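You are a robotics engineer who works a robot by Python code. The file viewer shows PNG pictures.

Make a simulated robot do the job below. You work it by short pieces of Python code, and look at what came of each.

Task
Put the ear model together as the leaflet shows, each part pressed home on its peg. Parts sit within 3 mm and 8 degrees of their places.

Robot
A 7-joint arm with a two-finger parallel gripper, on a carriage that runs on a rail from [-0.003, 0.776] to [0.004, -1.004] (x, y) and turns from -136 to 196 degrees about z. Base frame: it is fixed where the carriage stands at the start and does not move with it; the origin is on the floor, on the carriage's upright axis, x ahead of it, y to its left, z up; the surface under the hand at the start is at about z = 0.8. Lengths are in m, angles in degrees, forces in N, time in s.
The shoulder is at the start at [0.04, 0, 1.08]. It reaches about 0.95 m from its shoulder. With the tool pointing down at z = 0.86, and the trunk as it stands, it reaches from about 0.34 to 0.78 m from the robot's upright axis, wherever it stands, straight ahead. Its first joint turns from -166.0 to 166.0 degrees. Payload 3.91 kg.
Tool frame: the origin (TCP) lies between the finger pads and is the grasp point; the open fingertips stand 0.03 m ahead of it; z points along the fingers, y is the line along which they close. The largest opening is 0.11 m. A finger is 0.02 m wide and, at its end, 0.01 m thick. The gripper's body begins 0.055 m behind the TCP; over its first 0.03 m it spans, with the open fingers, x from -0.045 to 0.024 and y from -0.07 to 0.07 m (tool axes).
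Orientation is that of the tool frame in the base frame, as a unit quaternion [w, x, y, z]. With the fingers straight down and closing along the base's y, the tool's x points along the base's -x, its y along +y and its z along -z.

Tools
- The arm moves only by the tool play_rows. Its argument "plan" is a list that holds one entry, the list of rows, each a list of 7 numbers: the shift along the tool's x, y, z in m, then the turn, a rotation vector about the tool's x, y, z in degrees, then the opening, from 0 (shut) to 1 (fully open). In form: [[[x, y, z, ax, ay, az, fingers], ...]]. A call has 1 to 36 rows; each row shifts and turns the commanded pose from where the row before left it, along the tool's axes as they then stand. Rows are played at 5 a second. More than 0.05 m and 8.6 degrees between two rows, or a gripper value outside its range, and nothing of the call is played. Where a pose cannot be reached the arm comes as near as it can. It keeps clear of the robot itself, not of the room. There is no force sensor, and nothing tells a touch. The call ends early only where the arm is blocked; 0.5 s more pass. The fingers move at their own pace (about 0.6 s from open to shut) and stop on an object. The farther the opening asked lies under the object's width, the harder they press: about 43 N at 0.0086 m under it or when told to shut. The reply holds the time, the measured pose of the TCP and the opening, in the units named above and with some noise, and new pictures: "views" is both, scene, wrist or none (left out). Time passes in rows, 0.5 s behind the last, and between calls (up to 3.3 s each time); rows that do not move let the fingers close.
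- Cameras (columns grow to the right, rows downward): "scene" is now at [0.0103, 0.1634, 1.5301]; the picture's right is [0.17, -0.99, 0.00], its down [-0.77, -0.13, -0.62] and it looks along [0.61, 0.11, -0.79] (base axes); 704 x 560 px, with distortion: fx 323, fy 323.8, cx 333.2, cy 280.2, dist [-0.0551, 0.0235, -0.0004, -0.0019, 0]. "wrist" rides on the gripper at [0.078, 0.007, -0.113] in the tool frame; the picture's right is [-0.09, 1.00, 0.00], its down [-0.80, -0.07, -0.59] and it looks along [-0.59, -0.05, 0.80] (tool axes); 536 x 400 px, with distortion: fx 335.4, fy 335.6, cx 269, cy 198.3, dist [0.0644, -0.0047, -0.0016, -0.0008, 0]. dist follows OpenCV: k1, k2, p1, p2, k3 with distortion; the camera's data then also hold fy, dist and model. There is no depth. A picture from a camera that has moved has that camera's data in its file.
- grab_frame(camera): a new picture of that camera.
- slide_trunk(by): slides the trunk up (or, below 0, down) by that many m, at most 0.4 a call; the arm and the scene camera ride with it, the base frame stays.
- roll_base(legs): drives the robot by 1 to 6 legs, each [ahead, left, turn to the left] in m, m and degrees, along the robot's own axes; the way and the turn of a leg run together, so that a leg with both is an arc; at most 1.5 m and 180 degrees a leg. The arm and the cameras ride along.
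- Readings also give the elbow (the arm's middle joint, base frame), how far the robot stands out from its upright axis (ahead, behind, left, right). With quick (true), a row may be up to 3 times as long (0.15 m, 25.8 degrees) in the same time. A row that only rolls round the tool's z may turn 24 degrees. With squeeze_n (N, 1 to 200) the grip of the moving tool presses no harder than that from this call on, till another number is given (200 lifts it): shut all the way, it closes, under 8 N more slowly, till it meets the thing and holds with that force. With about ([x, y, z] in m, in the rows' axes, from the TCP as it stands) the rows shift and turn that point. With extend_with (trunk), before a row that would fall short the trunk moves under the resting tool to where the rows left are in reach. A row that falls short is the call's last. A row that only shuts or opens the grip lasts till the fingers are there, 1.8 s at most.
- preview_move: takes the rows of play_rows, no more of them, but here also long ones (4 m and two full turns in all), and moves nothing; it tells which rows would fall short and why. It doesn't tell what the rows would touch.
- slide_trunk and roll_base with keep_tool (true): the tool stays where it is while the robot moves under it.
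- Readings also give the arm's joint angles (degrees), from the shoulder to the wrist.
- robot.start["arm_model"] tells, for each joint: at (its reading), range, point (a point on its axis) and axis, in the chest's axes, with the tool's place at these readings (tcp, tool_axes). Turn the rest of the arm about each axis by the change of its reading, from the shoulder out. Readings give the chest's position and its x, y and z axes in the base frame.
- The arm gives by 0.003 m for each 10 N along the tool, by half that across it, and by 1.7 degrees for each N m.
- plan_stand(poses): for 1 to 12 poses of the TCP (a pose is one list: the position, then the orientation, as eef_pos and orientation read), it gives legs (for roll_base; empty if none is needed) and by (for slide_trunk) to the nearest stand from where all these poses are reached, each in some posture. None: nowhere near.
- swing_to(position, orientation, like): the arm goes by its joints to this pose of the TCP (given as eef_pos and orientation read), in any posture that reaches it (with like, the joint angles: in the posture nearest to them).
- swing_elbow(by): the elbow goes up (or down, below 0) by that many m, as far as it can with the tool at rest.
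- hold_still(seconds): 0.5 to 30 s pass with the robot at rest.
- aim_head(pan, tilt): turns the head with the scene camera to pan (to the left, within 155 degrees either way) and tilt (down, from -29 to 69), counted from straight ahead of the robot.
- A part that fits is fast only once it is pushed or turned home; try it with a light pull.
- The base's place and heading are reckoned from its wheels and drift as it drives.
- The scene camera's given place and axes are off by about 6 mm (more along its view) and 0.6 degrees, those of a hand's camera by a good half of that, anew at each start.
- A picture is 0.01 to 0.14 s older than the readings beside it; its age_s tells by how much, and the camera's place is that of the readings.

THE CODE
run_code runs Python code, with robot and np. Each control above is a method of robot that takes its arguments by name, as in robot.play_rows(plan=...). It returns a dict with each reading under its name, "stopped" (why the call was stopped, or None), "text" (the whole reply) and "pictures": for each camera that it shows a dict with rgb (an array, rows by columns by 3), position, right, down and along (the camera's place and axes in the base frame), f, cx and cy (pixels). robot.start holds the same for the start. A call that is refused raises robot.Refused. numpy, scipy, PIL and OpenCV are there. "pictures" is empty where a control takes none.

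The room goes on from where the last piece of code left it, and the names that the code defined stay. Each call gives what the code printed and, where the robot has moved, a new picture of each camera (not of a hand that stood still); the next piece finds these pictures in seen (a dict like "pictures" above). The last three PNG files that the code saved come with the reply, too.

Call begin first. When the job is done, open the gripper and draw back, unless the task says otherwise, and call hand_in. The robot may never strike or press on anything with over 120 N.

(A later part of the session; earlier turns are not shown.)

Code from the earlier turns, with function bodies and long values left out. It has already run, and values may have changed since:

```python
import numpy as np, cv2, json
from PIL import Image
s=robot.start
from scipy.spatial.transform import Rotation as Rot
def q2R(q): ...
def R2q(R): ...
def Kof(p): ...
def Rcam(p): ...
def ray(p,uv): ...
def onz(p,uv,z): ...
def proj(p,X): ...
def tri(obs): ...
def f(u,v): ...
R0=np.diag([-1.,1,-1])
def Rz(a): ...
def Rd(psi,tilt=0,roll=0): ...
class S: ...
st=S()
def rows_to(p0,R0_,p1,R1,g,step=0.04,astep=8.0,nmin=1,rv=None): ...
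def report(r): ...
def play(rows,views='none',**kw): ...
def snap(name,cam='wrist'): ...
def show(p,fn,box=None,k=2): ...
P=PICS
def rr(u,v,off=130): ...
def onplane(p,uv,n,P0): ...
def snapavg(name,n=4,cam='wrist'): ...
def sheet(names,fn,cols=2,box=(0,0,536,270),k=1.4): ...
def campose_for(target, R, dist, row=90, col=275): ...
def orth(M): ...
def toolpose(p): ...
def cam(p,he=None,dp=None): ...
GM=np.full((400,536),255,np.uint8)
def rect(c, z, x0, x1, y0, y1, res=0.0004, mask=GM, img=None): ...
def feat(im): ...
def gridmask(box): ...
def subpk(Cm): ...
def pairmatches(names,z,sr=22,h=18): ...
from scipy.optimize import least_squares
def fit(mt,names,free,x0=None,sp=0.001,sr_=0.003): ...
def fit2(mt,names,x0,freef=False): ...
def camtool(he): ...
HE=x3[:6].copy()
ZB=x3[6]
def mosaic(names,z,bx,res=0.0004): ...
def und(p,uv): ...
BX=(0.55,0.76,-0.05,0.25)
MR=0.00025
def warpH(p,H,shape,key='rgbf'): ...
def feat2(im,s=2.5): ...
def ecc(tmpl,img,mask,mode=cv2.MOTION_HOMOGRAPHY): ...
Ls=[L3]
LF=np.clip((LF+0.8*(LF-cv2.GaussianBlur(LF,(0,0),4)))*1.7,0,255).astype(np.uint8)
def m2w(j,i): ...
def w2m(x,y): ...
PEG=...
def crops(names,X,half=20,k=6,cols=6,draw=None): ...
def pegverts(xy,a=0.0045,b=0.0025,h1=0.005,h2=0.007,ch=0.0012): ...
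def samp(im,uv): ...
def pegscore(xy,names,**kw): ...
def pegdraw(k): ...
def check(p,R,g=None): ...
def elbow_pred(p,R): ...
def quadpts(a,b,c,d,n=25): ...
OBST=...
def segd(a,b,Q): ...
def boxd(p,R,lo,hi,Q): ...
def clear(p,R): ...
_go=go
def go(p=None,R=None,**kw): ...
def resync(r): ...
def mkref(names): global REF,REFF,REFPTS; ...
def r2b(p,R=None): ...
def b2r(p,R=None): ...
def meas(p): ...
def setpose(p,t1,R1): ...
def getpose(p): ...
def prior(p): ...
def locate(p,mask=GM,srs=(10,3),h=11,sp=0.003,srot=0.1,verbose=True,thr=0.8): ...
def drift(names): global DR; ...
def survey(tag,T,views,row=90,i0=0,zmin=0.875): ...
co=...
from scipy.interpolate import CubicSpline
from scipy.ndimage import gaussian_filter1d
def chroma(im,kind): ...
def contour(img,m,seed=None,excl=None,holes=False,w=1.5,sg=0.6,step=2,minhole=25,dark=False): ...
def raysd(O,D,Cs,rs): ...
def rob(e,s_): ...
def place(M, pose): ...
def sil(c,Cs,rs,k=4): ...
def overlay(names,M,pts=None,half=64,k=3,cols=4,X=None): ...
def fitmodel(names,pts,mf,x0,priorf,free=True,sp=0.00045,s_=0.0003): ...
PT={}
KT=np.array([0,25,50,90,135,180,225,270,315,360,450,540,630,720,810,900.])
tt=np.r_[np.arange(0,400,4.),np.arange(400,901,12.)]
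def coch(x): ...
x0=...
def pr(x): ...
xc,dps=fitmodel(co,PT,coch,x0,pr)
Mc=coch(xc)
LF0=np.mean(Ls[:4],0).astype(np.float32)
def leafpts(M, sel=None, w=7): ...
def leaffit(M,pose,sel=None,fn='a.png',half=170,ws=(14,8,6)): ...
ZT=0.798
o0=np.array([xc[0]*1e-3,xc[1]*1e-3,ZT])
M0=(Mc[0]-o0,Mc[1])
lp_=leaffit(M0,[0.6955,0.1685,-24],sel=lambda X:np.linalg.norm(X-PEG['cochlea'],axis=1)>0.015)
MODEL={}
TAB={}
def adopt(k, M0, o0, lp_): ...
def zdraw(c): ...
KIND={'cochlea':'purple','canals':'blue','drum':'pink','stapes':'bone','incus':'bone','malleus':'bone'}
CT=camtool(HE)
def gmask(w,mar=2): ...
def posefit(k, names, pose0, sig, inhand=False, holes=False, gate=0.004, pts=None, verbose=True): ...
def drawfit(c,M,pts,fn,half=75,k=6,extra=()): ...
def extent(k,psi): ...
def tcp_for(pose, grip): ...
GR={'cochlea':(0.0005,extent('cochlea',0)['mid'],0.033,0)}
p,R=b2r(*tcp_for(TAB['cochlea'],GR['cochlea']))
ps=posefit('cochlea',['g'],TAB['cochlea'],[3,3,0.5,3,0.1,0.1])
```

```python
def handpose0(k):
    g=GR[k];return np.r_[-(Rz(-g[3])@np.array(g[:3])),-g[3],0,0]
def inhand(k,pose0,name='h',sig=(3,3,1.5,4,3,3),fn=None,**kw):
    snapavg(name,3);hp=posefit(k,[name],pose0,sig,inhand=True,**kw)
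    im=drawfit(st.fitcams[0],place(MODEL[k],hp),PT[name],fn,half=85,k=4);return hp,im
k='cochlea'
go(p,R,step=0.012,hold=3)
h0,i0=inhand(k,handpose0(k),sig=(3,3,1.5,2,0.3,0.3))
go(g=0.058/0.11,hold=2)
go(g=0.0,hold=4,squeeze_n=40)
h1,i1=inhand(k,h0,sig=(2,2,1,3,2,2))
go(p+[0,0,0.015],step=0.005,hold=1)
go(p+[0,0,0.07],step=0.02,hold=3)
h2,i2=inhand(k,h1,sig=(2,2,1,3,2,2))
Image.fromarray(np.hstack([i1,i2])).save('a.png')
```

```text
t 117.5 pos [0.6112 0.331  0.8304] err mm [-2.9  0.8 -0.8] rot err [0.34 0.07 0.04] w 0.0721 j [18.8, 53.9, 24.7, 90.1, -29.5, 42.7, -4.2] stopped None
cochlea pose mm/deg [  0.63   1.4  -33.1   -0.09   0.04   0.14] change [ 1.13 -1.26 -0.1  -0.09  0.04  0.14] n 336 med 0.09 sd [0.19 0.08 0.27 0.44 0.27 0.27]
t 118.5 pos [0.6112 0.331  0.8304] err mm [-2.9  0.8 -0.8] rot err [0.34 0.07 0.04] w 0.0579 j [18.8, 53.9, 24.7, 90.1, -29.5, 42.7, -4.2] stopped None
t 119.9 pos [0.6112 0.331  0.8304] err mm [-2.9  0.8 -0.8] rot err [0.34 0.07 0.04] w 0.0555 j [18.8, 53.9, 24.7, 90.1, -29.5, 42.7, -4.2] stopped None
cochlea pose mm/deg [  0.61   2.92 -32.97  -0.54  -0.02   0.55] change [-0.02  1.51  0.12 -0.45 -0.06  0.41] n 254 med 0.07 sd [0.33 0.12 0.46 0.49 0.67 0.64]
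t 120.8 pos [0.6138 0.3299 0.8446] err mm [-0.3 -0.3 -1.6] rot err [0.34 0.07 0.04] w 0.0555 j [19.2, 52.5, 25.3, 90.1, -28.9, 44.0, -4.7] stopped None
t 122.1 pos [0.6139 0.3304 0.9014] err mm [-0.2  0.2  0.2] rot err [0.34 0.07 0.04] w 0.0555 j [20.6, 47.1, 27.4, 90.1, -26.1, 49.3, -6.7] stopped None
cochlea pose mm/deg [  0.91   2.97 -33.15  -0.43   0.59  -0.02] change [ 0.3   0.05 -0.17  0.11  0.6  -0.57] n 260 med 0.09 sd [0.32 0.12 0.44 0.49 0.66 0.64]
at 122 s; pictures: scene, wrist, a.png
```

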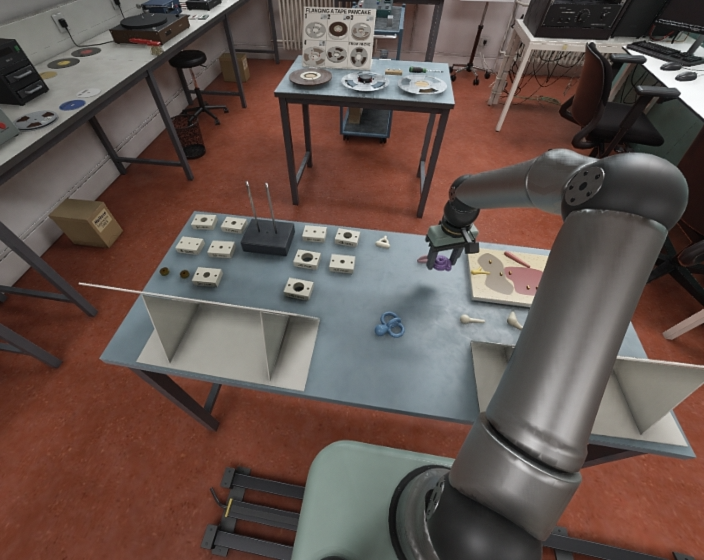

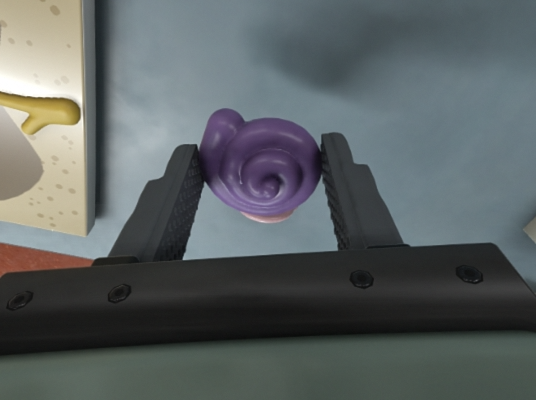

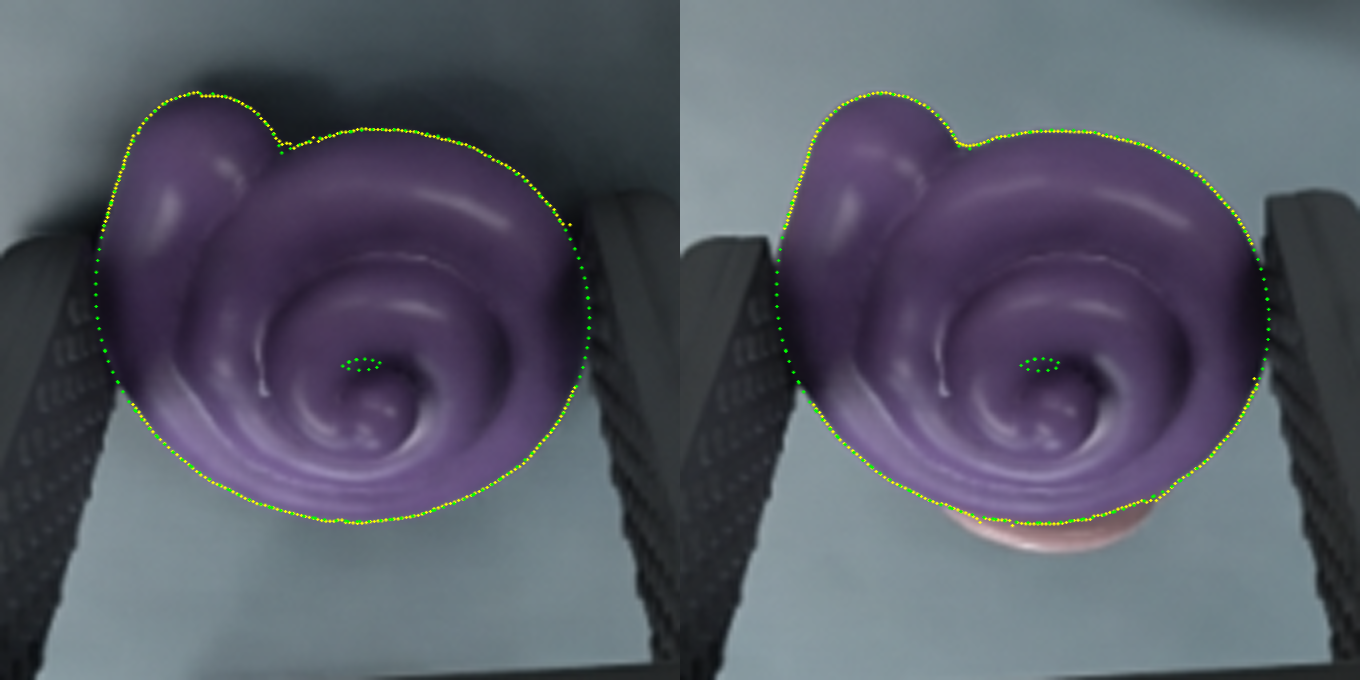

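```python
def partmask(hp,k,w,mar=0.003):
    m=gmask(w,4);Cs,rs=place(MODEL[k],hp);Cs=Cs@R0.T
    for (u,v),r_,L in zip(proj(CT,Cs),rs,(Cs-CT['position'])@CT['along']): cv2.circle(m,(int(u),int(v)),int((r_+mar)/L*345),0,-1)
    return m
def hpR(hp): return Rot.from_rotvec(np.radians([hp[4],hp[5],0])).as_matrix()@Rz(hp[3])
def goal(k,hp,dz,off=(0,0),dyaw=0):
    Rt=Rz(dyaw)@hpR(hp).T@R0.T   # tool orientation that sets the part straight
    Rt=Rz(dyaw)@(R0@hpR(hp)).T
    return np.r_[PEG[k]+off,ZB+dz]-Rt@R0@np.array(hp[:3]),Rt
def where(k,hp,name='a',refit=True,n=2,verbose=True,**kw):
    p=snapavg(name,n)
    if refit: hp=posefit(k,[name],hp,(1,1,0.5,1.5,1,1),inhand=True,verbose=verbose,**kw)
    o=locate(p,mask=partmask(hp,k,p['w']),verbose=verbose)
    if o is None: o=getpose(prior(p))
    t,Rt=o;X=t+Rt@R0@np.array(hp[:3]);Rp=Rt@R0@hpR(hp)
    e=X-np.r_[PEG[k],ZB];a=np.degrees(Rot.from_matrix(Rp).as_rotvec())
    print('  PART off mm',np.round(e*1e3,2),'tilt/yaw',np.round(a,2),'| tool-cmd mm',np.round((t-r2b(st.p))*1e3,2))
    return e,a,hp
def servo(k,hp,dz,tol=0.0003,it=5,off=(0,0),**kw):
    for i in range(it):
        e,a,_=where(k,hp,refit=False,verbose=(i==0),**kw);d=e-np.r_[off,dz]
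        if np.linalg.norm(d[:2])<tol and abs(d[2])<0.001 and np.abs(a).max()<0.5: return True
        Rc=Rot.from_rotvec(-np.radians(a)).as_matrix() if np.abs(a).max()>0.3 else np.eye(3)
        lever=st.R@R0@np.array(hp[:3])
        go(st.p-d*0.85+lever-Rc@lever,Rc@st.R,hold=2,quiet=True)
    return False
HP=(h1+h2)/2;HP[4:]*=0.5;print(HP)
pg,Rg=b2r(*goal(k,HP,0.011));print(pg,clear(pg,Rg))
go([pg[0],pg[1],0.90],Rg,step=0.03)
r=go(pg,Rg,step=0.012,hold=3);print(r['elbow'])
e,a,hq=where(k,HP)
print(servo(k,HP,0.011))
```

```text
[ 0.0008  0.0029 -0.0331 -0.4841  0.1419  0.1343]
[0.6934 0.1675 0.8643] ({'upper': np.float64(0.035040400677612674), 'fore': np.float64(0.10208611137282708), 'wrist': np.float64(0.2495045327580438), 'hand': np.float64(0.23919450347508997), 'camera': np.float64(0.19807064613671238)}, np.float64(0.6789745676998679))
t 124.0 pos [0.6931 0.1671 0.8979] err mm [-0.3 -0.4 -2.1] rot err [0.14 0.36 0.07] w 0.0555 j [26.0, 61.2, 22.1, 59.2, -21.6, 63.3, -5.7] stopped None
t 125.2 pos [0.6926 0.1664 0.8609] err mm [-0.8 -1.1 -3.4] rot err [0.14 0.36 0.07] w 0.0555 j [25.6, 64.1, 21.2, 59.2, -22.0, 60.2, -5.6] stopped None
[0.3639, 0.2079, 1.2149]
cochlea pose mm/deg [  0.81   2.99 -33.23  -0.75  -0.09   0.08] change [ 0.05  0.05 -0.17 -0.27 -0.23 -0.05] n 262 med 0.08 sd [0.27 0.11 0.36 0.47 0.58 0.5 ]
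loc n 15 inl 13 med px 0.09 vs prior mm [ 0.77 -0.38  0.53] deg [-0.01  0.01  0.08] sd [0.09 0.08 0.13]
  PART off mm [-0.45 -0.77  8.86] tilt/yaw [-0.09  0.18 -0.11] | tool-cmd mm [-0.36 -0.91 -1.97]
loc n 15 inl 13 med px 0.10 vs prior mm [ 0.77 -0.38  0.53] deg [-0.01  0.02  0.08] sd [0.09 0.08 0.13]
  PART off mm [-0.5  -0.82  9.04] tilt/yaw [0.14 0.24 0.16] | tool-cmd mm [-0.36 -0.91 -1.97]
  PART off mm [ 0.41  0.34 10.89] tilt/yaw [0.09 0.24 0.15] | tool-cmd mm [ 0.13 -0.41 -1.78]
  PART off mm [ 0.39  0.3  11.8 ] tilt/yaw [0.14 0.24 0.16] | tool-cmd mm [ 0.46 -0.19 -0.97]
  PART off mm [ 0.38  0.29 10.6 ] tilt/yaw [0.14 0.21 0.16] | tool-cmd mm [ 0.76  0.06 -1.49]
  PART off mm [-0.59  0.07 11.59] tilt/yaw [0.14 0.2  0.15] | tool-cmd mm [ 0.11  0.08 -0.84]
False
at 129 s; pictures: scene, wrist
```

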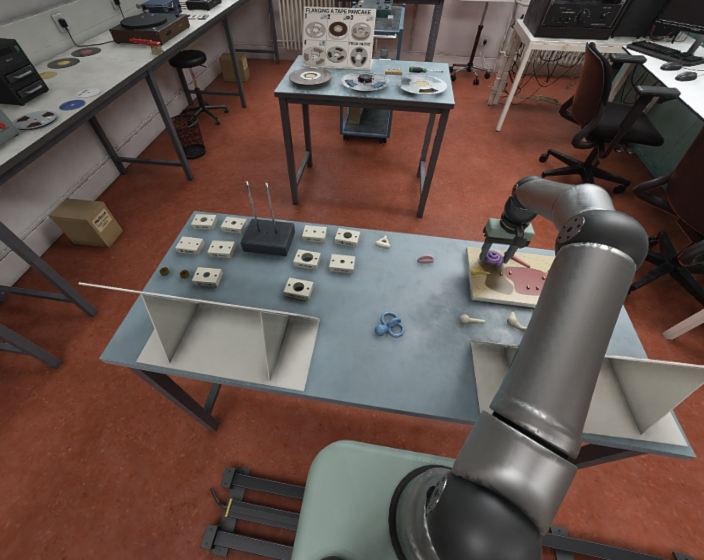

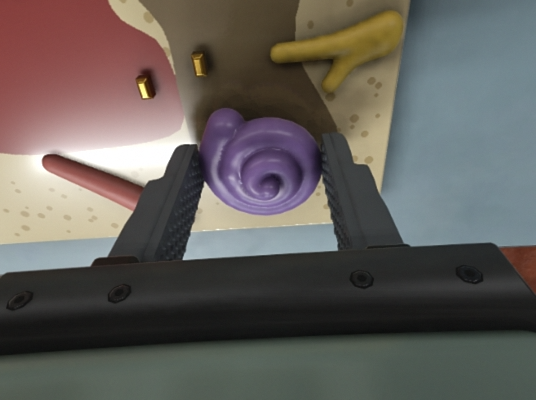

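```python
def stepdown(k,hp,dz,corr=0.6,**kw):
    e,a,hq=where(k,hp,verbose=False,**kw)
    print('   hand pose change',np.round((hq-hp)*[1e3,1e3,1e3,1,1,1],2))
    d=np.r_[-e[:2]*corr,-dz];r=go(st.p+d,hold=2,quiet=True,nmin=2)
    print('   cmd part z mm %.1f'%((r2b(st.p)+st.R@R0@hp[:3]-ZB)[2]*1e3),'elbow z',r['elbow'][2]);return e
for i in range(5): stepdown(k,HP,0.002,corr=0.6 if i<3 else 0)
e,a,hq=where(k,HP)
```

```text
PART off mm [-0.51  0.18 11.24] tilt/yaw [-0.08  0.15 -0.07] | tool-cmd mm [-0.35  0.2  -0.48]
   hand pose change [ 0.06  0.04 -0.2  -0.23 -0.22 -0.08]
   cmd part z mm 9.9 elbow z 1.2155
  PART off mm [ 0.54 -0.56  8.62] tilt/yaw [-0.07  0.17 -0.07] | tool-cmd mm [ 0.41 -0.44 -1.15]
   hand pose change [ 0.04  0.05 -0.15 -0.23 -0.22 -0.06]
   cmd part z mm 7.9 elbow z 1.2142
  PART off mm [0.19 0.92 6.72] tilt/yaw [0.07 0.27 0.01] | tool-cmd mm [ 0.46  0.73 -1.16]
   hand pose change [-0.05  0.03 -0.06 -0.13 -0.07  0.05]
   cmd part z mm 5.9 elbow z 1.2132
  PART off mm [-0.3  -0.19  5.56] tilt/yaw [ 0.05  0.23 -0.01] | tool-cmd mm [ 0.06  0.16 -0.3 ]
   hand pose change [-0.03  0.04 -0.07 -0.14 -0.1   0.02]
   cmd part z mm 3.9 elbow z 1.2121
  PART off mm [-0.27  0.06  4.18] tilt/yaw [-0.    0.29  0.03] | tool-cmd mm [0.1  0.41 0.34]
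   hand pose change [-0.02  0.05 -0.09 -0.11 -0.14  0.04]
   cmd part z mm 1.9 elbow z 1.2136
cochlea pose mm/deg [  0.7    2.96 -33.08  -0.49   0.12   0.26] change [-0.07  0.01 -0.02 -0.   -0.02  0.13] n 260 med 0.07 sd [0.26 0.12 0.35 0.45 0.57 0.49]
loc n 12 inl 10 med px 0.11 vs prior mm [-0.39  0.24  0.54] deg [0.04 0.03 0.03] sd [0.08 0.07 0.12]
  PART off mm [-0.06  0.06  1.28] tilt/yaw [0.12 0.13 0.12] | tool-cmd mm [ 0.22  0.43 -0.63]
at 133 s; pictures: scene, wrist
```

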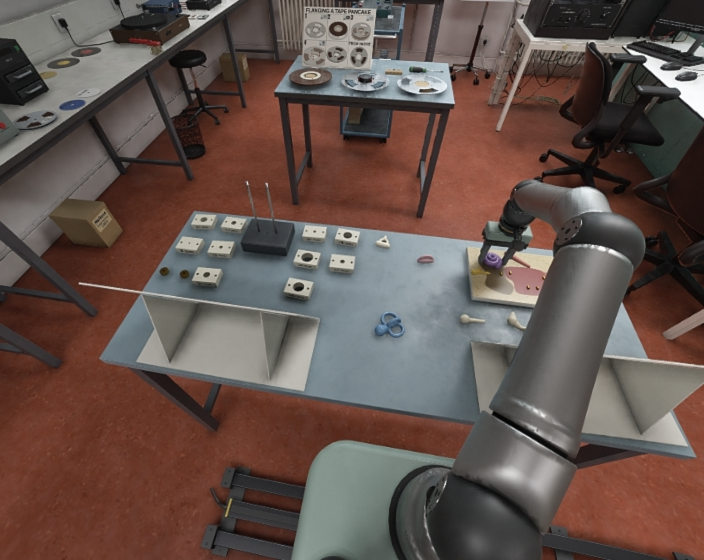

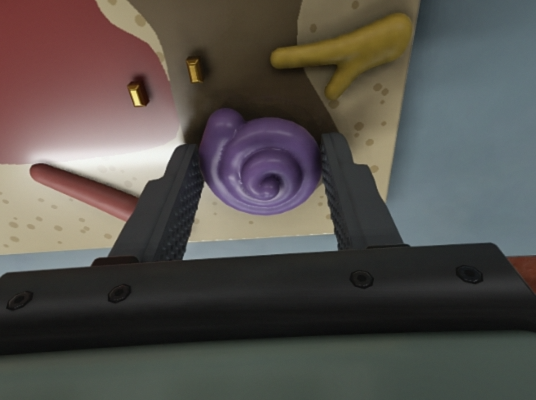

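```python
for i in range(5): stepdown(k,HP,0.0018,corr=0)
e,a,hq=where(k,HP);report(st.last)
```

```text
PART off mm [-0.05  0.06  1.27] tilt/yaw [0.1  0.13 0.11] | tool-cmd mm [ 0.23  0.43 -0.64]
   hand pose change [-0.07  0.02 -0.01 -0.02 -0.05  0.12]
   cmd part z mm 0.1 elbow z 1.2093
  PART off mm [-0.08 -0.04  0.35] tilt/yaw [0.23 0.04 0.15] | tool-cmd mm [0.14 0.28 0.22]
   hand pose change [-0.04  0.03 -0.    0.01  0.01  0.09]
   cmd part z mm -1.7 elbow z 1.2099
  PART off mm [-0.    0.05 -1.33] tilt/yaw [0.42 0.15 0.26] | tool-cmd mm [0.27 0.3  0.29]
   hand pose change [-0.04  0.06  0.04  0.12  0.14  0.1 ]
   cmd part z mm -3.5 elbow z 1.2105
  PART off mm [ 0.22  0.21 -1.98] tilt/yaw [0.45 0.21 0.24] | tool-cmd mm [0.45 0.42 1.48]
   hand pose change [-0.03  0.07  0.01  0.11  0.1   0.22]
   cmd part z mm -5.3 elbow z 1.2105
  PART off mm [ 0.22  0.22 -2.02] tilt/yaw [0.44 0.14 0.24] | tool-cmd mm [0.42 0.46 3.24]
   hand pose change [-0.03  0.06  0.    0.1   0.13  0.21]
   cmd part z mm -7.1 elbow z 1.2105
cochlea pose mm/deg [  0.74   3.01 -33.07  -0.36   0.28   0.35] change [-0.02  0.06 -0.01  0.13  0.14  0.21] n 260 med 0.08 sd [0.25 0.12 0.34 0.46 0.58 0.5 ]
loc n 13 inl 11 med px 0.10 vs prior mm [-0.73  0.15  0.2 ] deg [0.08 0.06 0.05] sd [0.07 0.07 0.12]
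  PART off mm [ 0.25  0.22 -2.05] tilt/yaw [0.45 0.11 0.26] | tool-cmd mm [0.43 0.45 5.02]
t 137.7 pos [0.6946 0.167  0.8507] err mm [ 1.4 -0.   4.5] rot err [ 0.14 -0.21  0.07] w 0.0555 j [25.4, 65.2, 20.9, 59.0, -21.9, 59.1, -5.6] stopped None
at 138 s; pictures: scene, wrist
```

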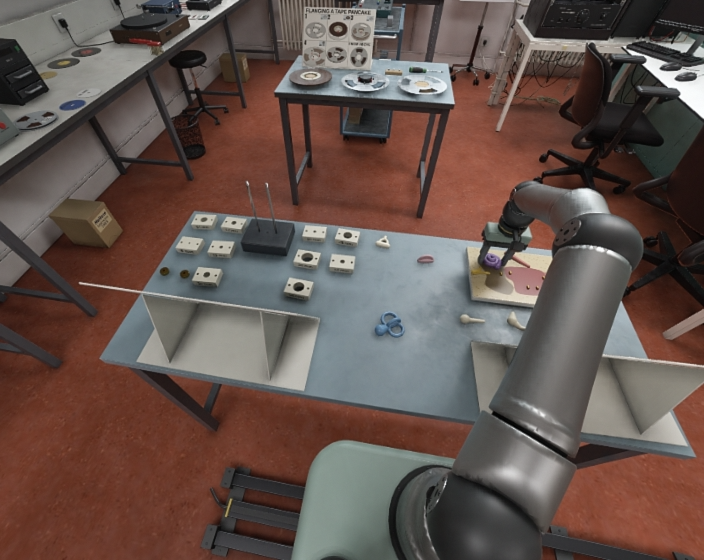

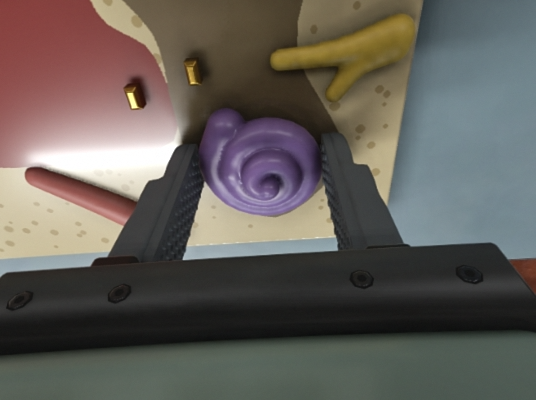

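```python
def zcmd(k,hp): return (r2b(st.p)+st.R@R0@hp[:3]-ZB)[2]
def toz(k,hp,z,**kw):
    go(st.p+[0,0,z-zcmd(k,hp)],step=0.002,hold=3,quiet=True);print('cmd z %.1f'%(z*1e3),end='');return where(k,hp,verbose=False,**kw)
for z in (-0.010,-0.002,0.0,0.001): toz(k,HP,z)
```

```text
cmd z -10.0  PART off mm [ 0.24  0.24 -2.03] tilt/yaw [0.58 0.11 0.28] | tool-cmd mm [0.4  0.42 7.94]
cmd z -2.0  PART off mm [ 0.26  0.22 -2.06] tilt/yaw [0.46 0.13 0.26] | tool-cmd mm [ 0.44  0.42 -0.06]
cmd z 0.0  PART off mm [ 0.23  0.2  -2.05] tilt/yaw [0.44 0.23 0.25] | tool-cmd mm [ 0.47  0.43 -2.07]
cmd z 1.0  PART off mm [-0.02 -0.05  0.14] tilt/yaw [0.34 0.2  0.15] | tool-cmd mm [ 0.27  0.21 -0.87]
at 142 s; pictures: scene, wrist
```

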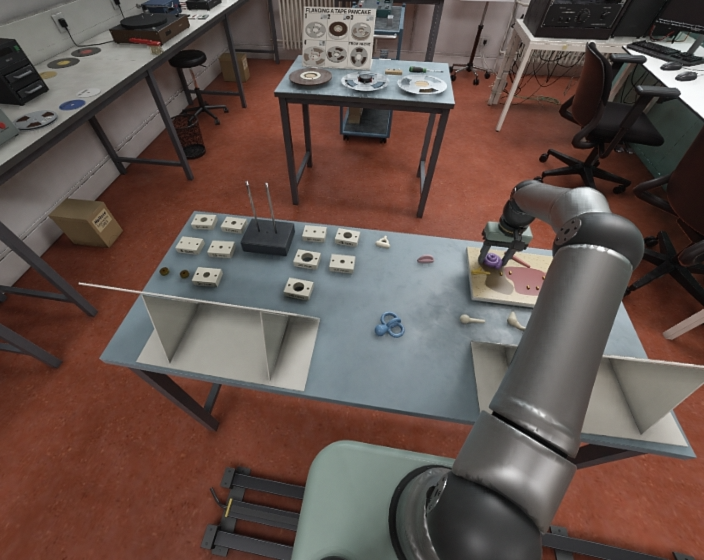

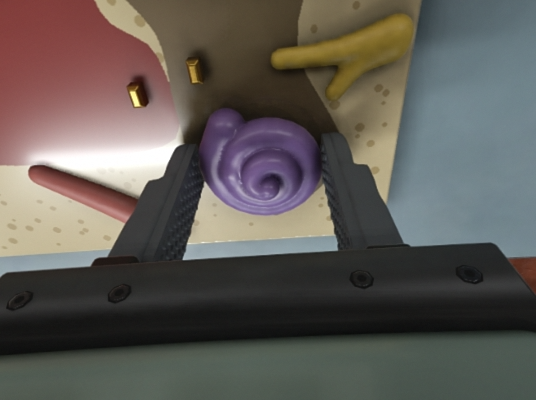

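```python
for z in (-0.001,-0.002,-0.003,-0.009,-0.003): toz(k,HP,z)
go(g=0.066/0.11,hold=3)
go(st.p+[0,0,0.045],step=0.012,hold=3)
def allmask(p,placed,mar=0.003):
    m=gmask(p['w'],4);c=cam(prior(p))
    for kk in placed:
        Cs,rs=place(MODEL[kk],np.r_[PEG[kk],ZB+SEAT.get(kk,0),0])
        for (u,v),r_,L in zip(proj(c,Cs),rs,(Cs-c['position'])@c['along']): cv2.circle(m,(int(u),int(v)),int((r_+mar)/L*345),0,-1)
    return m
SEAT={'cochlea':-0.002}
def lookat(views,placed,tag='v'):
    out=[]
    for i,(x,y,z,psi) in enumerate(views):
        go([x,y,z],Rd(psi),hold=3,quiet=True);n=tag+str(i);p=snapavg(n,2)
        if locate(p,mask=allmask(p,placed)) is not None: out.append(n)
    return out
go(st.p+[0,0,0.02],g=1.0)
vs=lookat([(0.675,0.17,0.905,0),(0.68,0.165,0.905,-70),(0.67,0.17,0.905,-120)],['cochlea'])
ps=posefit(k,vs,np.r_[PEG[k],ZB-0.002,0],[3,3,3,5,3,3]);print('off',(ps[:3]-np.r_[PEG[k],ZB])*1e3)
Image.fromarray(overlay(vs,place(MODEL[k],ps),PT,cols=3)).save('a.png')
```

```text
cmd z -1.0  PART off mm [-0.03 -0.03 -0.26] tilt/yaw [0.46 0.15 0.19] | tool-cmd mm [0.24 0.21 0.7 ]
cmd z -2.0  PART off mm [-0.04 -0.04 -1.74] tilt/yaw [0.39 0.21 0.16] | tool-cmd mm [0.25 0.22 0.2 ]
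cmd z -3.0  PART off mm [-0.03 -0.04 -2.1 ] tilt/yaw [0.39 0.18 0.2 ] | tool-cmd mm [0.25 0.23 0.85]
cmd z -9.0  PART off mm [ 0.01 -0.05 -2.21] tilt/yaw [0.43 0.17 0.2 ] | tool-cmd mm [0.23 0.19 6.79]
cmd z -3.0  PART off mm [-0.03 -0.03 -2.15] tilt/yaw [0.31 0.16 0.19] | tool-cmd mm [0.19 0.27 0.85]
t 148.6 pos [0.6944 0.1667 0.8493] err mm [ 1.2 -0.3 -1. ] rot err [0.14 0.48 0.07] w 0.0663 j [25.8, 65.5, 21.8, 58.9, -23.2, 59.8, -5.0] stopped None
t 150.1 pos [0.693  0.1699 0.8954] err mm [-0.2  2.9  0.1] rot err [0.14 0.48 0.07] w 0.0663 j [25.9, 61.6, 22.2, 59.2, -22.0, 63.3, -5.3] stopped None
t 150.9 pos [0.6924 0.1675 0.9144] err mm [-0.8  0.5 -0.9] rot err [0.26 0.14 0.07] w 0.11 j [26.2, 59.9, 22.5, 59.3, -21.5, 64.4, -5.8] stopped None
loc n 33 inl 33 med px 0.10 vs prior mm [ 0.32 -0.27  0.61] deg [ 0.05 -0.01  0.02] sd [0.12 0.1  0.09]
loc n 52 inl 52 med px 0.08 vs prior mm [-0.52 -0.77  1.38] deg [ 0.08 -0.05  0.02] sd [0.11 0.09 0.07]
loc n 43 inl 43 med px 0.06 vs prior mm [-0.34 -0.12  0.66] deg [-0.    0.01  0.05] sd [0.1 0.1 0.1]
cochlea pose mm/deg [694.33 169.63 817.73   0.16  -0.6    0.28] change [ 0.07 -0.03 -0.33  0.16 -0.6   0.28] n 790 med 0.13 sd [0.08 0.09 0.16 0.39 0.42 0.39]
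off [ 0.0745 -0.032  -2.3315]
at 156 s; pictures: scene, wrist, a.png
```

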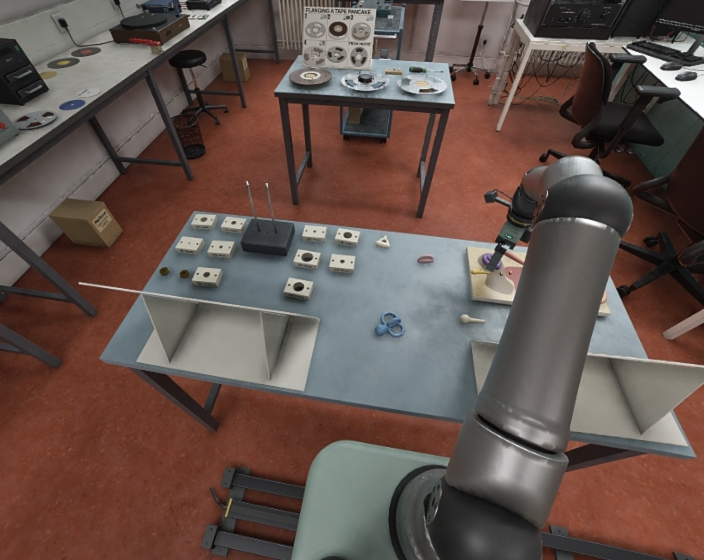

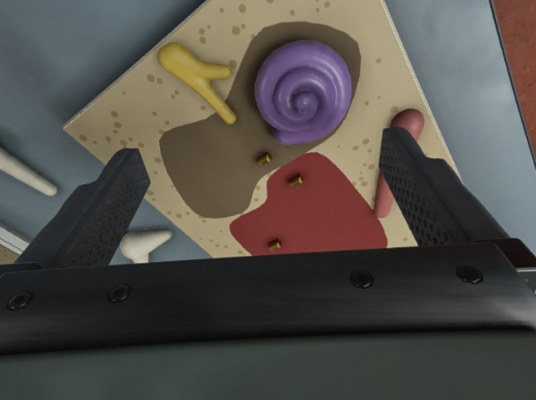

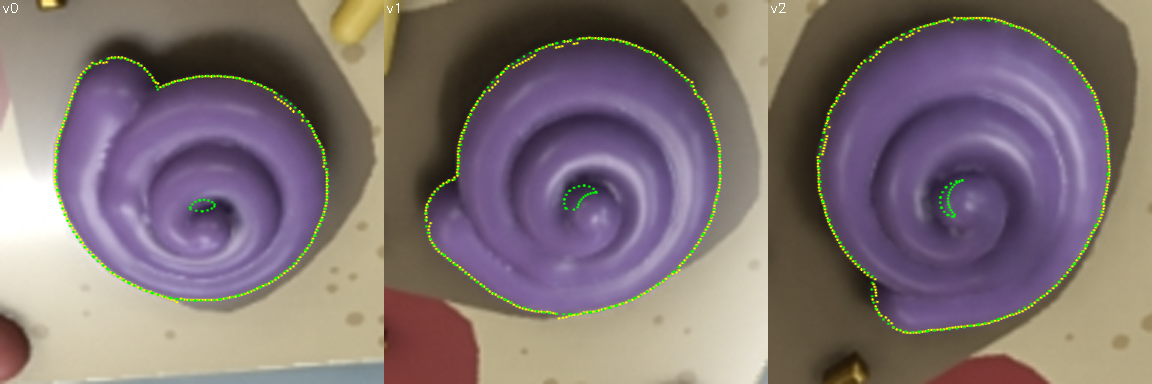

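```python
def touch(x,y,zs,psi,placed,g=0.3):
    go([x,y,zs[0]+0.03],Rd(psi),g=g,quiet=True)
    for z in zs:
        r=go([x,y,z],step=0.005,hold=3,quiet=True);p=snapavg('t',2);m=allmask(p,placed);o=locate(p,mask=m,verbose=False)
        print('cmd tip %.4f'%(z-0.03),'read %.4f'%(meas(p)[0][2]-0.03),'seen %.4f'%(o[0][2]-0.03) if o else None)
    go([x,y,0.90],step=0.02,quiet=True)
touch(0.607,0.17,[0.854,0.851,0.849,0.847],-90,['cochlea'],g=0.02/0.11)
touch(0.60,0.255,[0.834,0.831,0.829,0.827,0.826],-90,['cochlea'],g=0.02/0.11)
```

```text
cmd tip 0.8240 read 0.8239 seen 0.8237
cmd tip 0.8210 read 0.8198 seen 0.8207
cmd tip 0.8190 read 0.8195 seen 0.8204
cmd tip 0.8170 read 0.8195 seen 0.8204
locate: too few 1
cmd tip 0.8040 read 0.8028 None
locate: too few 1
cmd tip 0.8010 read 0.7998 None
locate: too few 0
cmd tip 0.7990 read 0.7996 None
locate: too few 0
cmd tip 0.7970 read 0.7996 None
locate: too few 0
cmd tip 0.7960 read 0.7996 None
at 171 s; pictures: scene, wrist
```

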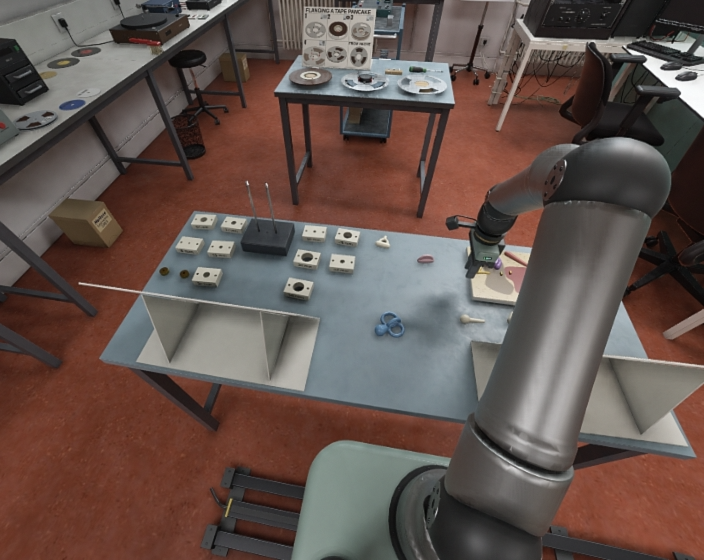

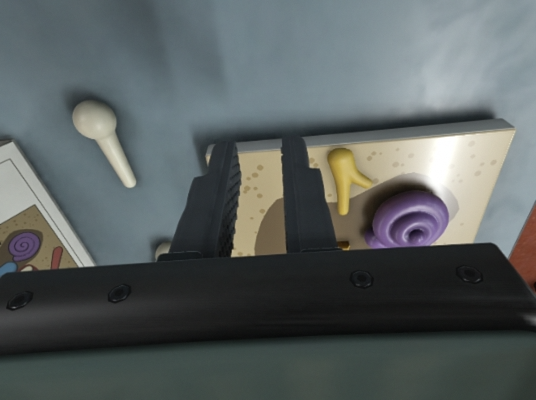

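```python
ZT=0.800
MODEL['cochlea']=(MODEL['cochlea'][0]+[0,0,0.002],MODEL['cochlea'][1]);SEAT={}
go([0.52,0.42,0.93],Rd(-90),g=1.0)
ca=survey('ca',[0.452,0.445,0.812],[(-90,15,0,0.21),(-90,-15,0,0.21),(-135,0,0,0.21),(-45,0,0,0.21),(0,15,0,0.21),(0,-10,0,0.21),(45,0,0,0.21),(90,15,0,0.21),(90,-15,0,0.21),(135,0,0,0.21),(170,-35,0,0.21),(170,5,0,0.21)],row=85)
Image.fromarray(crops(ca,[0.452,0.445,0.81],half=96,k=2,cols=4)).save('a.png')
```

```text
t 172.6 pos [0.5189 0.4187 0.9297] err mm [-1.1 -1.3 -0.3] rot err [-0.16  0.32 -0.  ] w 0.11 j [-4.0, 30.9, 5.1, 109.5, -4.4, 40.1, 101.5] stopped None
ca0 [0.4473 0.4099 0.8924] [15.9, 30.0, 19.5, 125.2, 12.3, 26.6, 79.7] [0.2551, 0.3029, 1.3911]
ca1 [0.4473 0.4548 0.8991] [-29.5, 30.8, -10.1, 119.6, -14.8, 36.1, 122.9] [0.2417, 0.4561, 1.3849]
ca2 [0.4394 0.4391 0.8987] [-20.2, 27.4, -9.2, 124.6, 8.8, 28.7, 139.2] [0.2344, 0.4167, 1.4023]
ca3 [0.4579 0.4324 0.8987] [1.1, 29.4, 14.1, 121.5, -13.5, 30.6, 67.9] [0.2574, 0.3545, 1.3959]
ca4 [0.4871 0.4403 0.8924] [11.4, 41.9, 28.3, 105.0, -19.0, 53.8, 26.1] [0.3137, 0.3122, 1.3443]
ca5 [0.4498 0.4403 0.8997] [1.9, 26.3, 17.5, 129.0, -32.3, 18.8, 42.9] [0.2393, 0.3575, 1.4045]
ca6 [0.4646 0.4509 0.8987] [17.6, 35.3, 37.3, 119.6, -35.7, 36.6, -0.9] [0.2782, 0.2998, 1.3753]
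ca7 [0.4567 0.4801 0.8924] [8.5, 40.0, 39.9, 116.0, -50.6, 52.3, -25.1] [0.3038, 0.3354, 1.3509]
ca8 [0.4567 0.4352 0.8991] [40.8, 43.4, 55.6, 123.1, -37.9, 33.3, -52.0] [0.2665, 0.1957, 1.3428]
ca9 [0.4461 0.4576 0.8987] [31.5, 43.9, 57.1, 122.6, -54.8, 45.1, -73.6] [0.2911, 0.2349, 1.3396]
ca10 [0.4912 0.4429 0.8905] [31.6, 70.7, 64.6, 90.5, -38.8, 86.1, -127.7] [0.3653, 0.1901, 1.1904]
ca11 [0.4325 0.4532 0.8972] [36.9, 46.1, 64.0, 128.4, -68.5, 46.4, -96.0] [0.2852, 0.204, 1.3313]
at 197 s; pictures: scene, wrist, a.png
```

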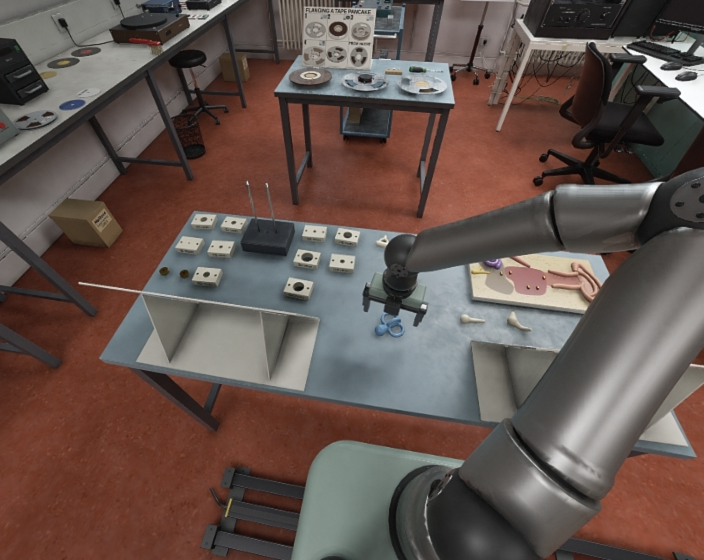

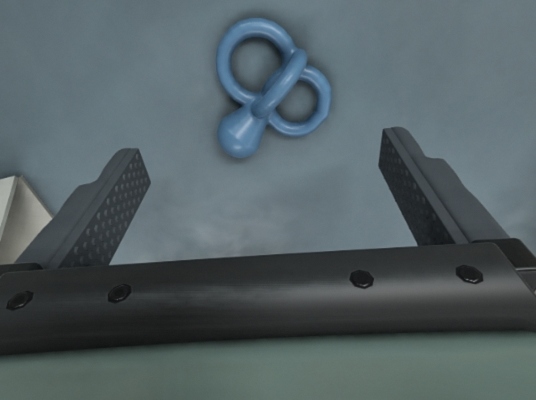

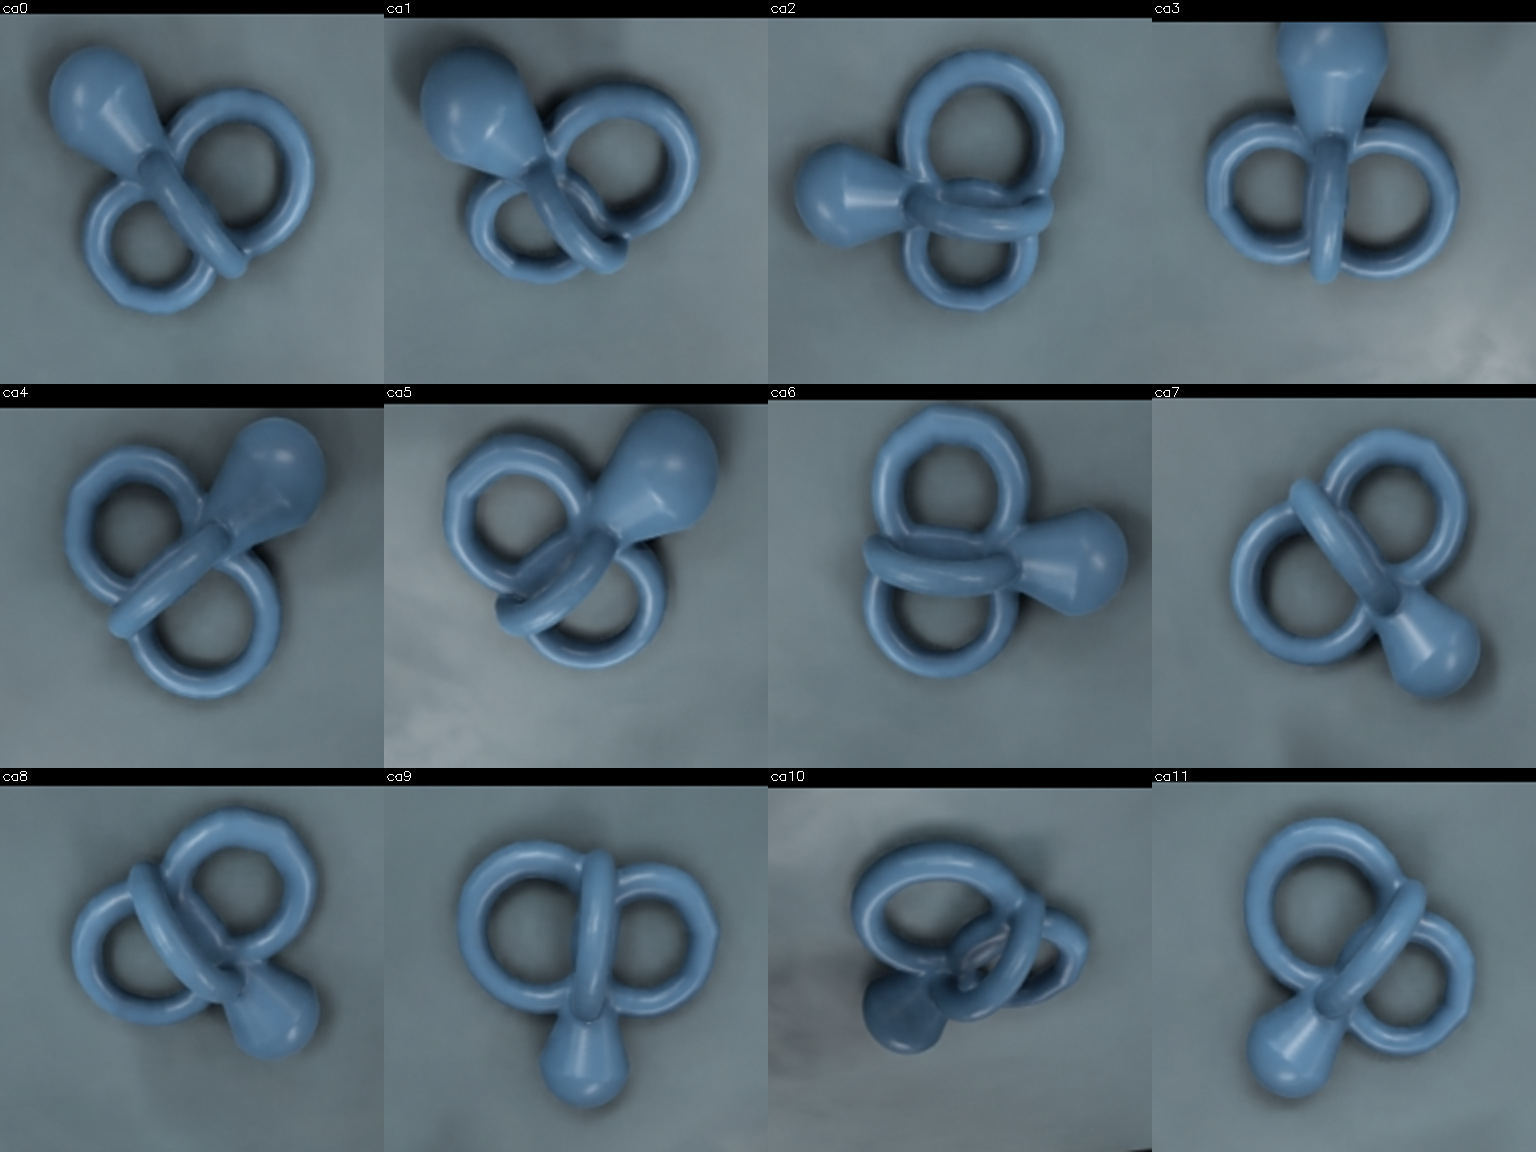

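```python
AM=s['arm_model']
def fk(q):
    T=np.eye(4);pts=[];axs=[]
    for i in range(7):
        a=np.array(AM['axis'][i]);a=a/np.linalg.norm(a);pt=np.array(AM['point'][i])
        pts.append(T[:3,:3]@pt+T[:3,3]);axs.append(T[:3,:3]@a)
        R=Rot.from_rotvec(a*np.radians(q[i]-AM['at'][i])).as_matrix();Ti=np.eye(4);Ti[:3,:3]=R;Ti[:3,3]=pt-R@pt;T=T@Ti
    return T[:3,:3]@np.array(AM['tcp'])+T[:3,3],T[:3,:3]@np.array(AM['tool_axes']).T,np.array(pts),np.array(axs)
def simpath(q,p0,Ra,p1,R1,n=12):
    ch=np.array(st.last['chest position']);A=np.array(st.last['chest axes']).T;q=np.array(q,float);rv=Rot.from_matrix(Ra.T@R1).as_rotvec();out=[]
    for t in np.linspace(0,1,n+1)[1:]:
        pw=p0+(p1-p0)*t;Rw=Ra@Rot.from_rotvec(rv*t).as_matrix();pt=A.T@(pw-ch);Rt=A.T@Rw
        for it in range(4):
            p_,R_,pts,axs=fk(q);J=np.vstack([np.cross(axs,p_-pts).T,axs.T]);e=np.r_[pt-p_,Rot.from_matrix(Rt@R_.T).as_rotvec()]
            q=q+np.degrees(J.T@np.linalg.solve(J@J.T+1e-5*np.eye(6),e))
        out.append((pw,Rw,q.copy(),fk(q)[2]@A.T+ch))
    return out
for a,b,q,q2 in (('ca9','ca10',[31.5,43.9,57.1,122.6,-54.8,45.1,-73.6],[31.6,70.7,64.6,90.5,-38.8,86.1,-127.7]),('ca3','ca4',[1.1,29.4,14.1,121.5,-13.5,30.6,67.9],[11.4,41.9,28.3,105.0,-19.0,53.8,26.1]),('co5','co6',[-2.9,49.4,-19.9,86.0,36.7,55.8,55.4],[-45.3,66.3,-50.6,83.0,8.1,54.1,98.4]),('co9','co10',[12.8,36.3,10.7,124.7,5.6,-20.3,-12.4],[42.1,53.8,46.9,95.4,-28.6,38.0,-50.1])):
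    o=simpath(q,*P[a]['cmd'],*P[b]['cmd'])[-1];print(np.round(o[2],1),q2,o[3][3])
def clear2(p,R,pts):
    c,D=clear(p,R);c['upper']=min(segd(pts[1],pts[3],OBST),segd(pts[1],pts[2],OBST))-0.07;c['fore']=segd(pts[3],pts[5],OBST)-0.06;return c,D
def go(p=None,R=None,**kw):
    p1=st.p.copy() if p is None else np.array(p,float);R1=st.R if R is None else R
    for pw,Rw,q,pts in simpath(st.last['joint angles'],st.p,st.R,p1,R1,n=10 if np.linalg.norm(p1-st.p)>0.01 or R is not None else 1):
        c,D=clear2(pw,Rw,pts)
        if min(c.values())<0.025 or D>0.732 or abs(q[6])>170: raise ValueError('too close %s D=%.3f q=%s'%({k:round(v,3) for k,v in c.items()},D,np.round(q)))
    return _go(p,R,**kw)
for n in ca: PT[n]=contour(P[n]['rgbf'],chroma(P[n]['rgbf'],'blue'),proj(cam(P[n]),[0.434,0.468,0.812])[0],GM,holes=True)
def chain(a,b,n): 
    t=np.linspace(0,1,n)[:,None];return np.array(a)*(1-t)+np.array(b)*t
def ring(c,R_,r,u,v,n=72,a0=0,a1=360):
    t=np.radians(np.linspace(a0,a1,n))[:,None];return np.c_[np.array(c)+R_*(np.cos(t)*u+np.sin(t)*v),np.full(n,r)]
def tomodel(A,x,y,yaw): return (A[:,:3]@Rz(yaw).T+[x,y,800])*1e-3,A[:,3]*1e-3
def canal(x):
    ex,ey,ez=np.eye(3);u=Rz(x[24])@ex
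    A=np.vstack([chain([0,0,x[3],x[4]],[x[5],x[6],x[7],x[8]],16),ring(x[9:12],x[12],x[13],ex,ey),ring(x[14:17],x[17],x[18],ex,ey),ring(x[19:22],x[22],x[23],u,ez,54,-40,220)])
    return tomodel(A,*x[:3])
x0=np.array([433,470,143, 11,13.5,-20,6.5,8,7, -42,-6,4.7,19.3,4.7, -32,24.8,4.7,17.5,4.5, -38.5,9.5,12,18,4.5,-16.])
sg=np.array([10,10,15, 4,2,3,1,4,2, 2,2,2,2,1, 2,2,2,2,1, 2,2,8,3,1,4.])
xa,dps=fitmodel(ca,PT,canal,x0,lambda x:(x-x0)/sg);print(xa)
Ma=canal(xa)
for n,d in zip(ca,dps): P[n]['dp'][:3]+=d
Image.fromarray(overlay(ca,Ma,half=90,k=2)).save('a.png')
o0=np.array([xa[0]*1e-3,xa[1]*1e-3,ZT]);M0=(Ma[0]-o0,Ma[1])
lp_=leaffit(M0,[*PEG['canals'],-xa[2]],fn='b.png',half=200);adopt('canals',M0,o0,lp_)
```

```text
[  31.6   70.2   64.5   91.   -38.8   85.7 -127.7] [31.6, 70.7, 64.6, 90.5, -38.8, 86.1, -127.7] [0.3653 0.1894 1.1937]
[ 11.3  41.4  28.2 105.4 -18.7  53.5  26.1] [11.4, 41.9, 28.3, 105.0, -19.0, 53.8, 26.1] [0.3136 0.3145 1.3432]
[-45.6  66.3 -50.9  83.3   8.4  54.   98.4] [-45.3, 66.3, -50.6, 83.0, 8.1, 54.1, 98.4] [0.3113 0.5861 1.2112]
[ 42.5  54.2  47.6  95.3 -29.4  38.4 -49.5] [42.1, 53.8, 46.9, 95.4, -28.6, 38.0, -50.1] [0.295  0.1533 1.2821]
rms mm 1.89 med 0.22 dp sd 0.3598171594104775
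[428.0247 469.4824 140.8831   6.4201  14.3458  -9.2472   7.7686   4.3173   5.4438 -41.6374  -5.8228   3.2511  19.2923   4.6345 -32.4968  23.9682
   3.1645  17.2773   4.6977 -38.49     9.195    6.3883  18.094    4.3241 -15.9092]
leaf pose [ 652.6314  144.0923 -142.3772    0.0182] n 506 med 0.27845540436948746
canals on table [  0.4276   0.469    0.8    142.3772]
at 197 s; pictures: a.png, b.png
```

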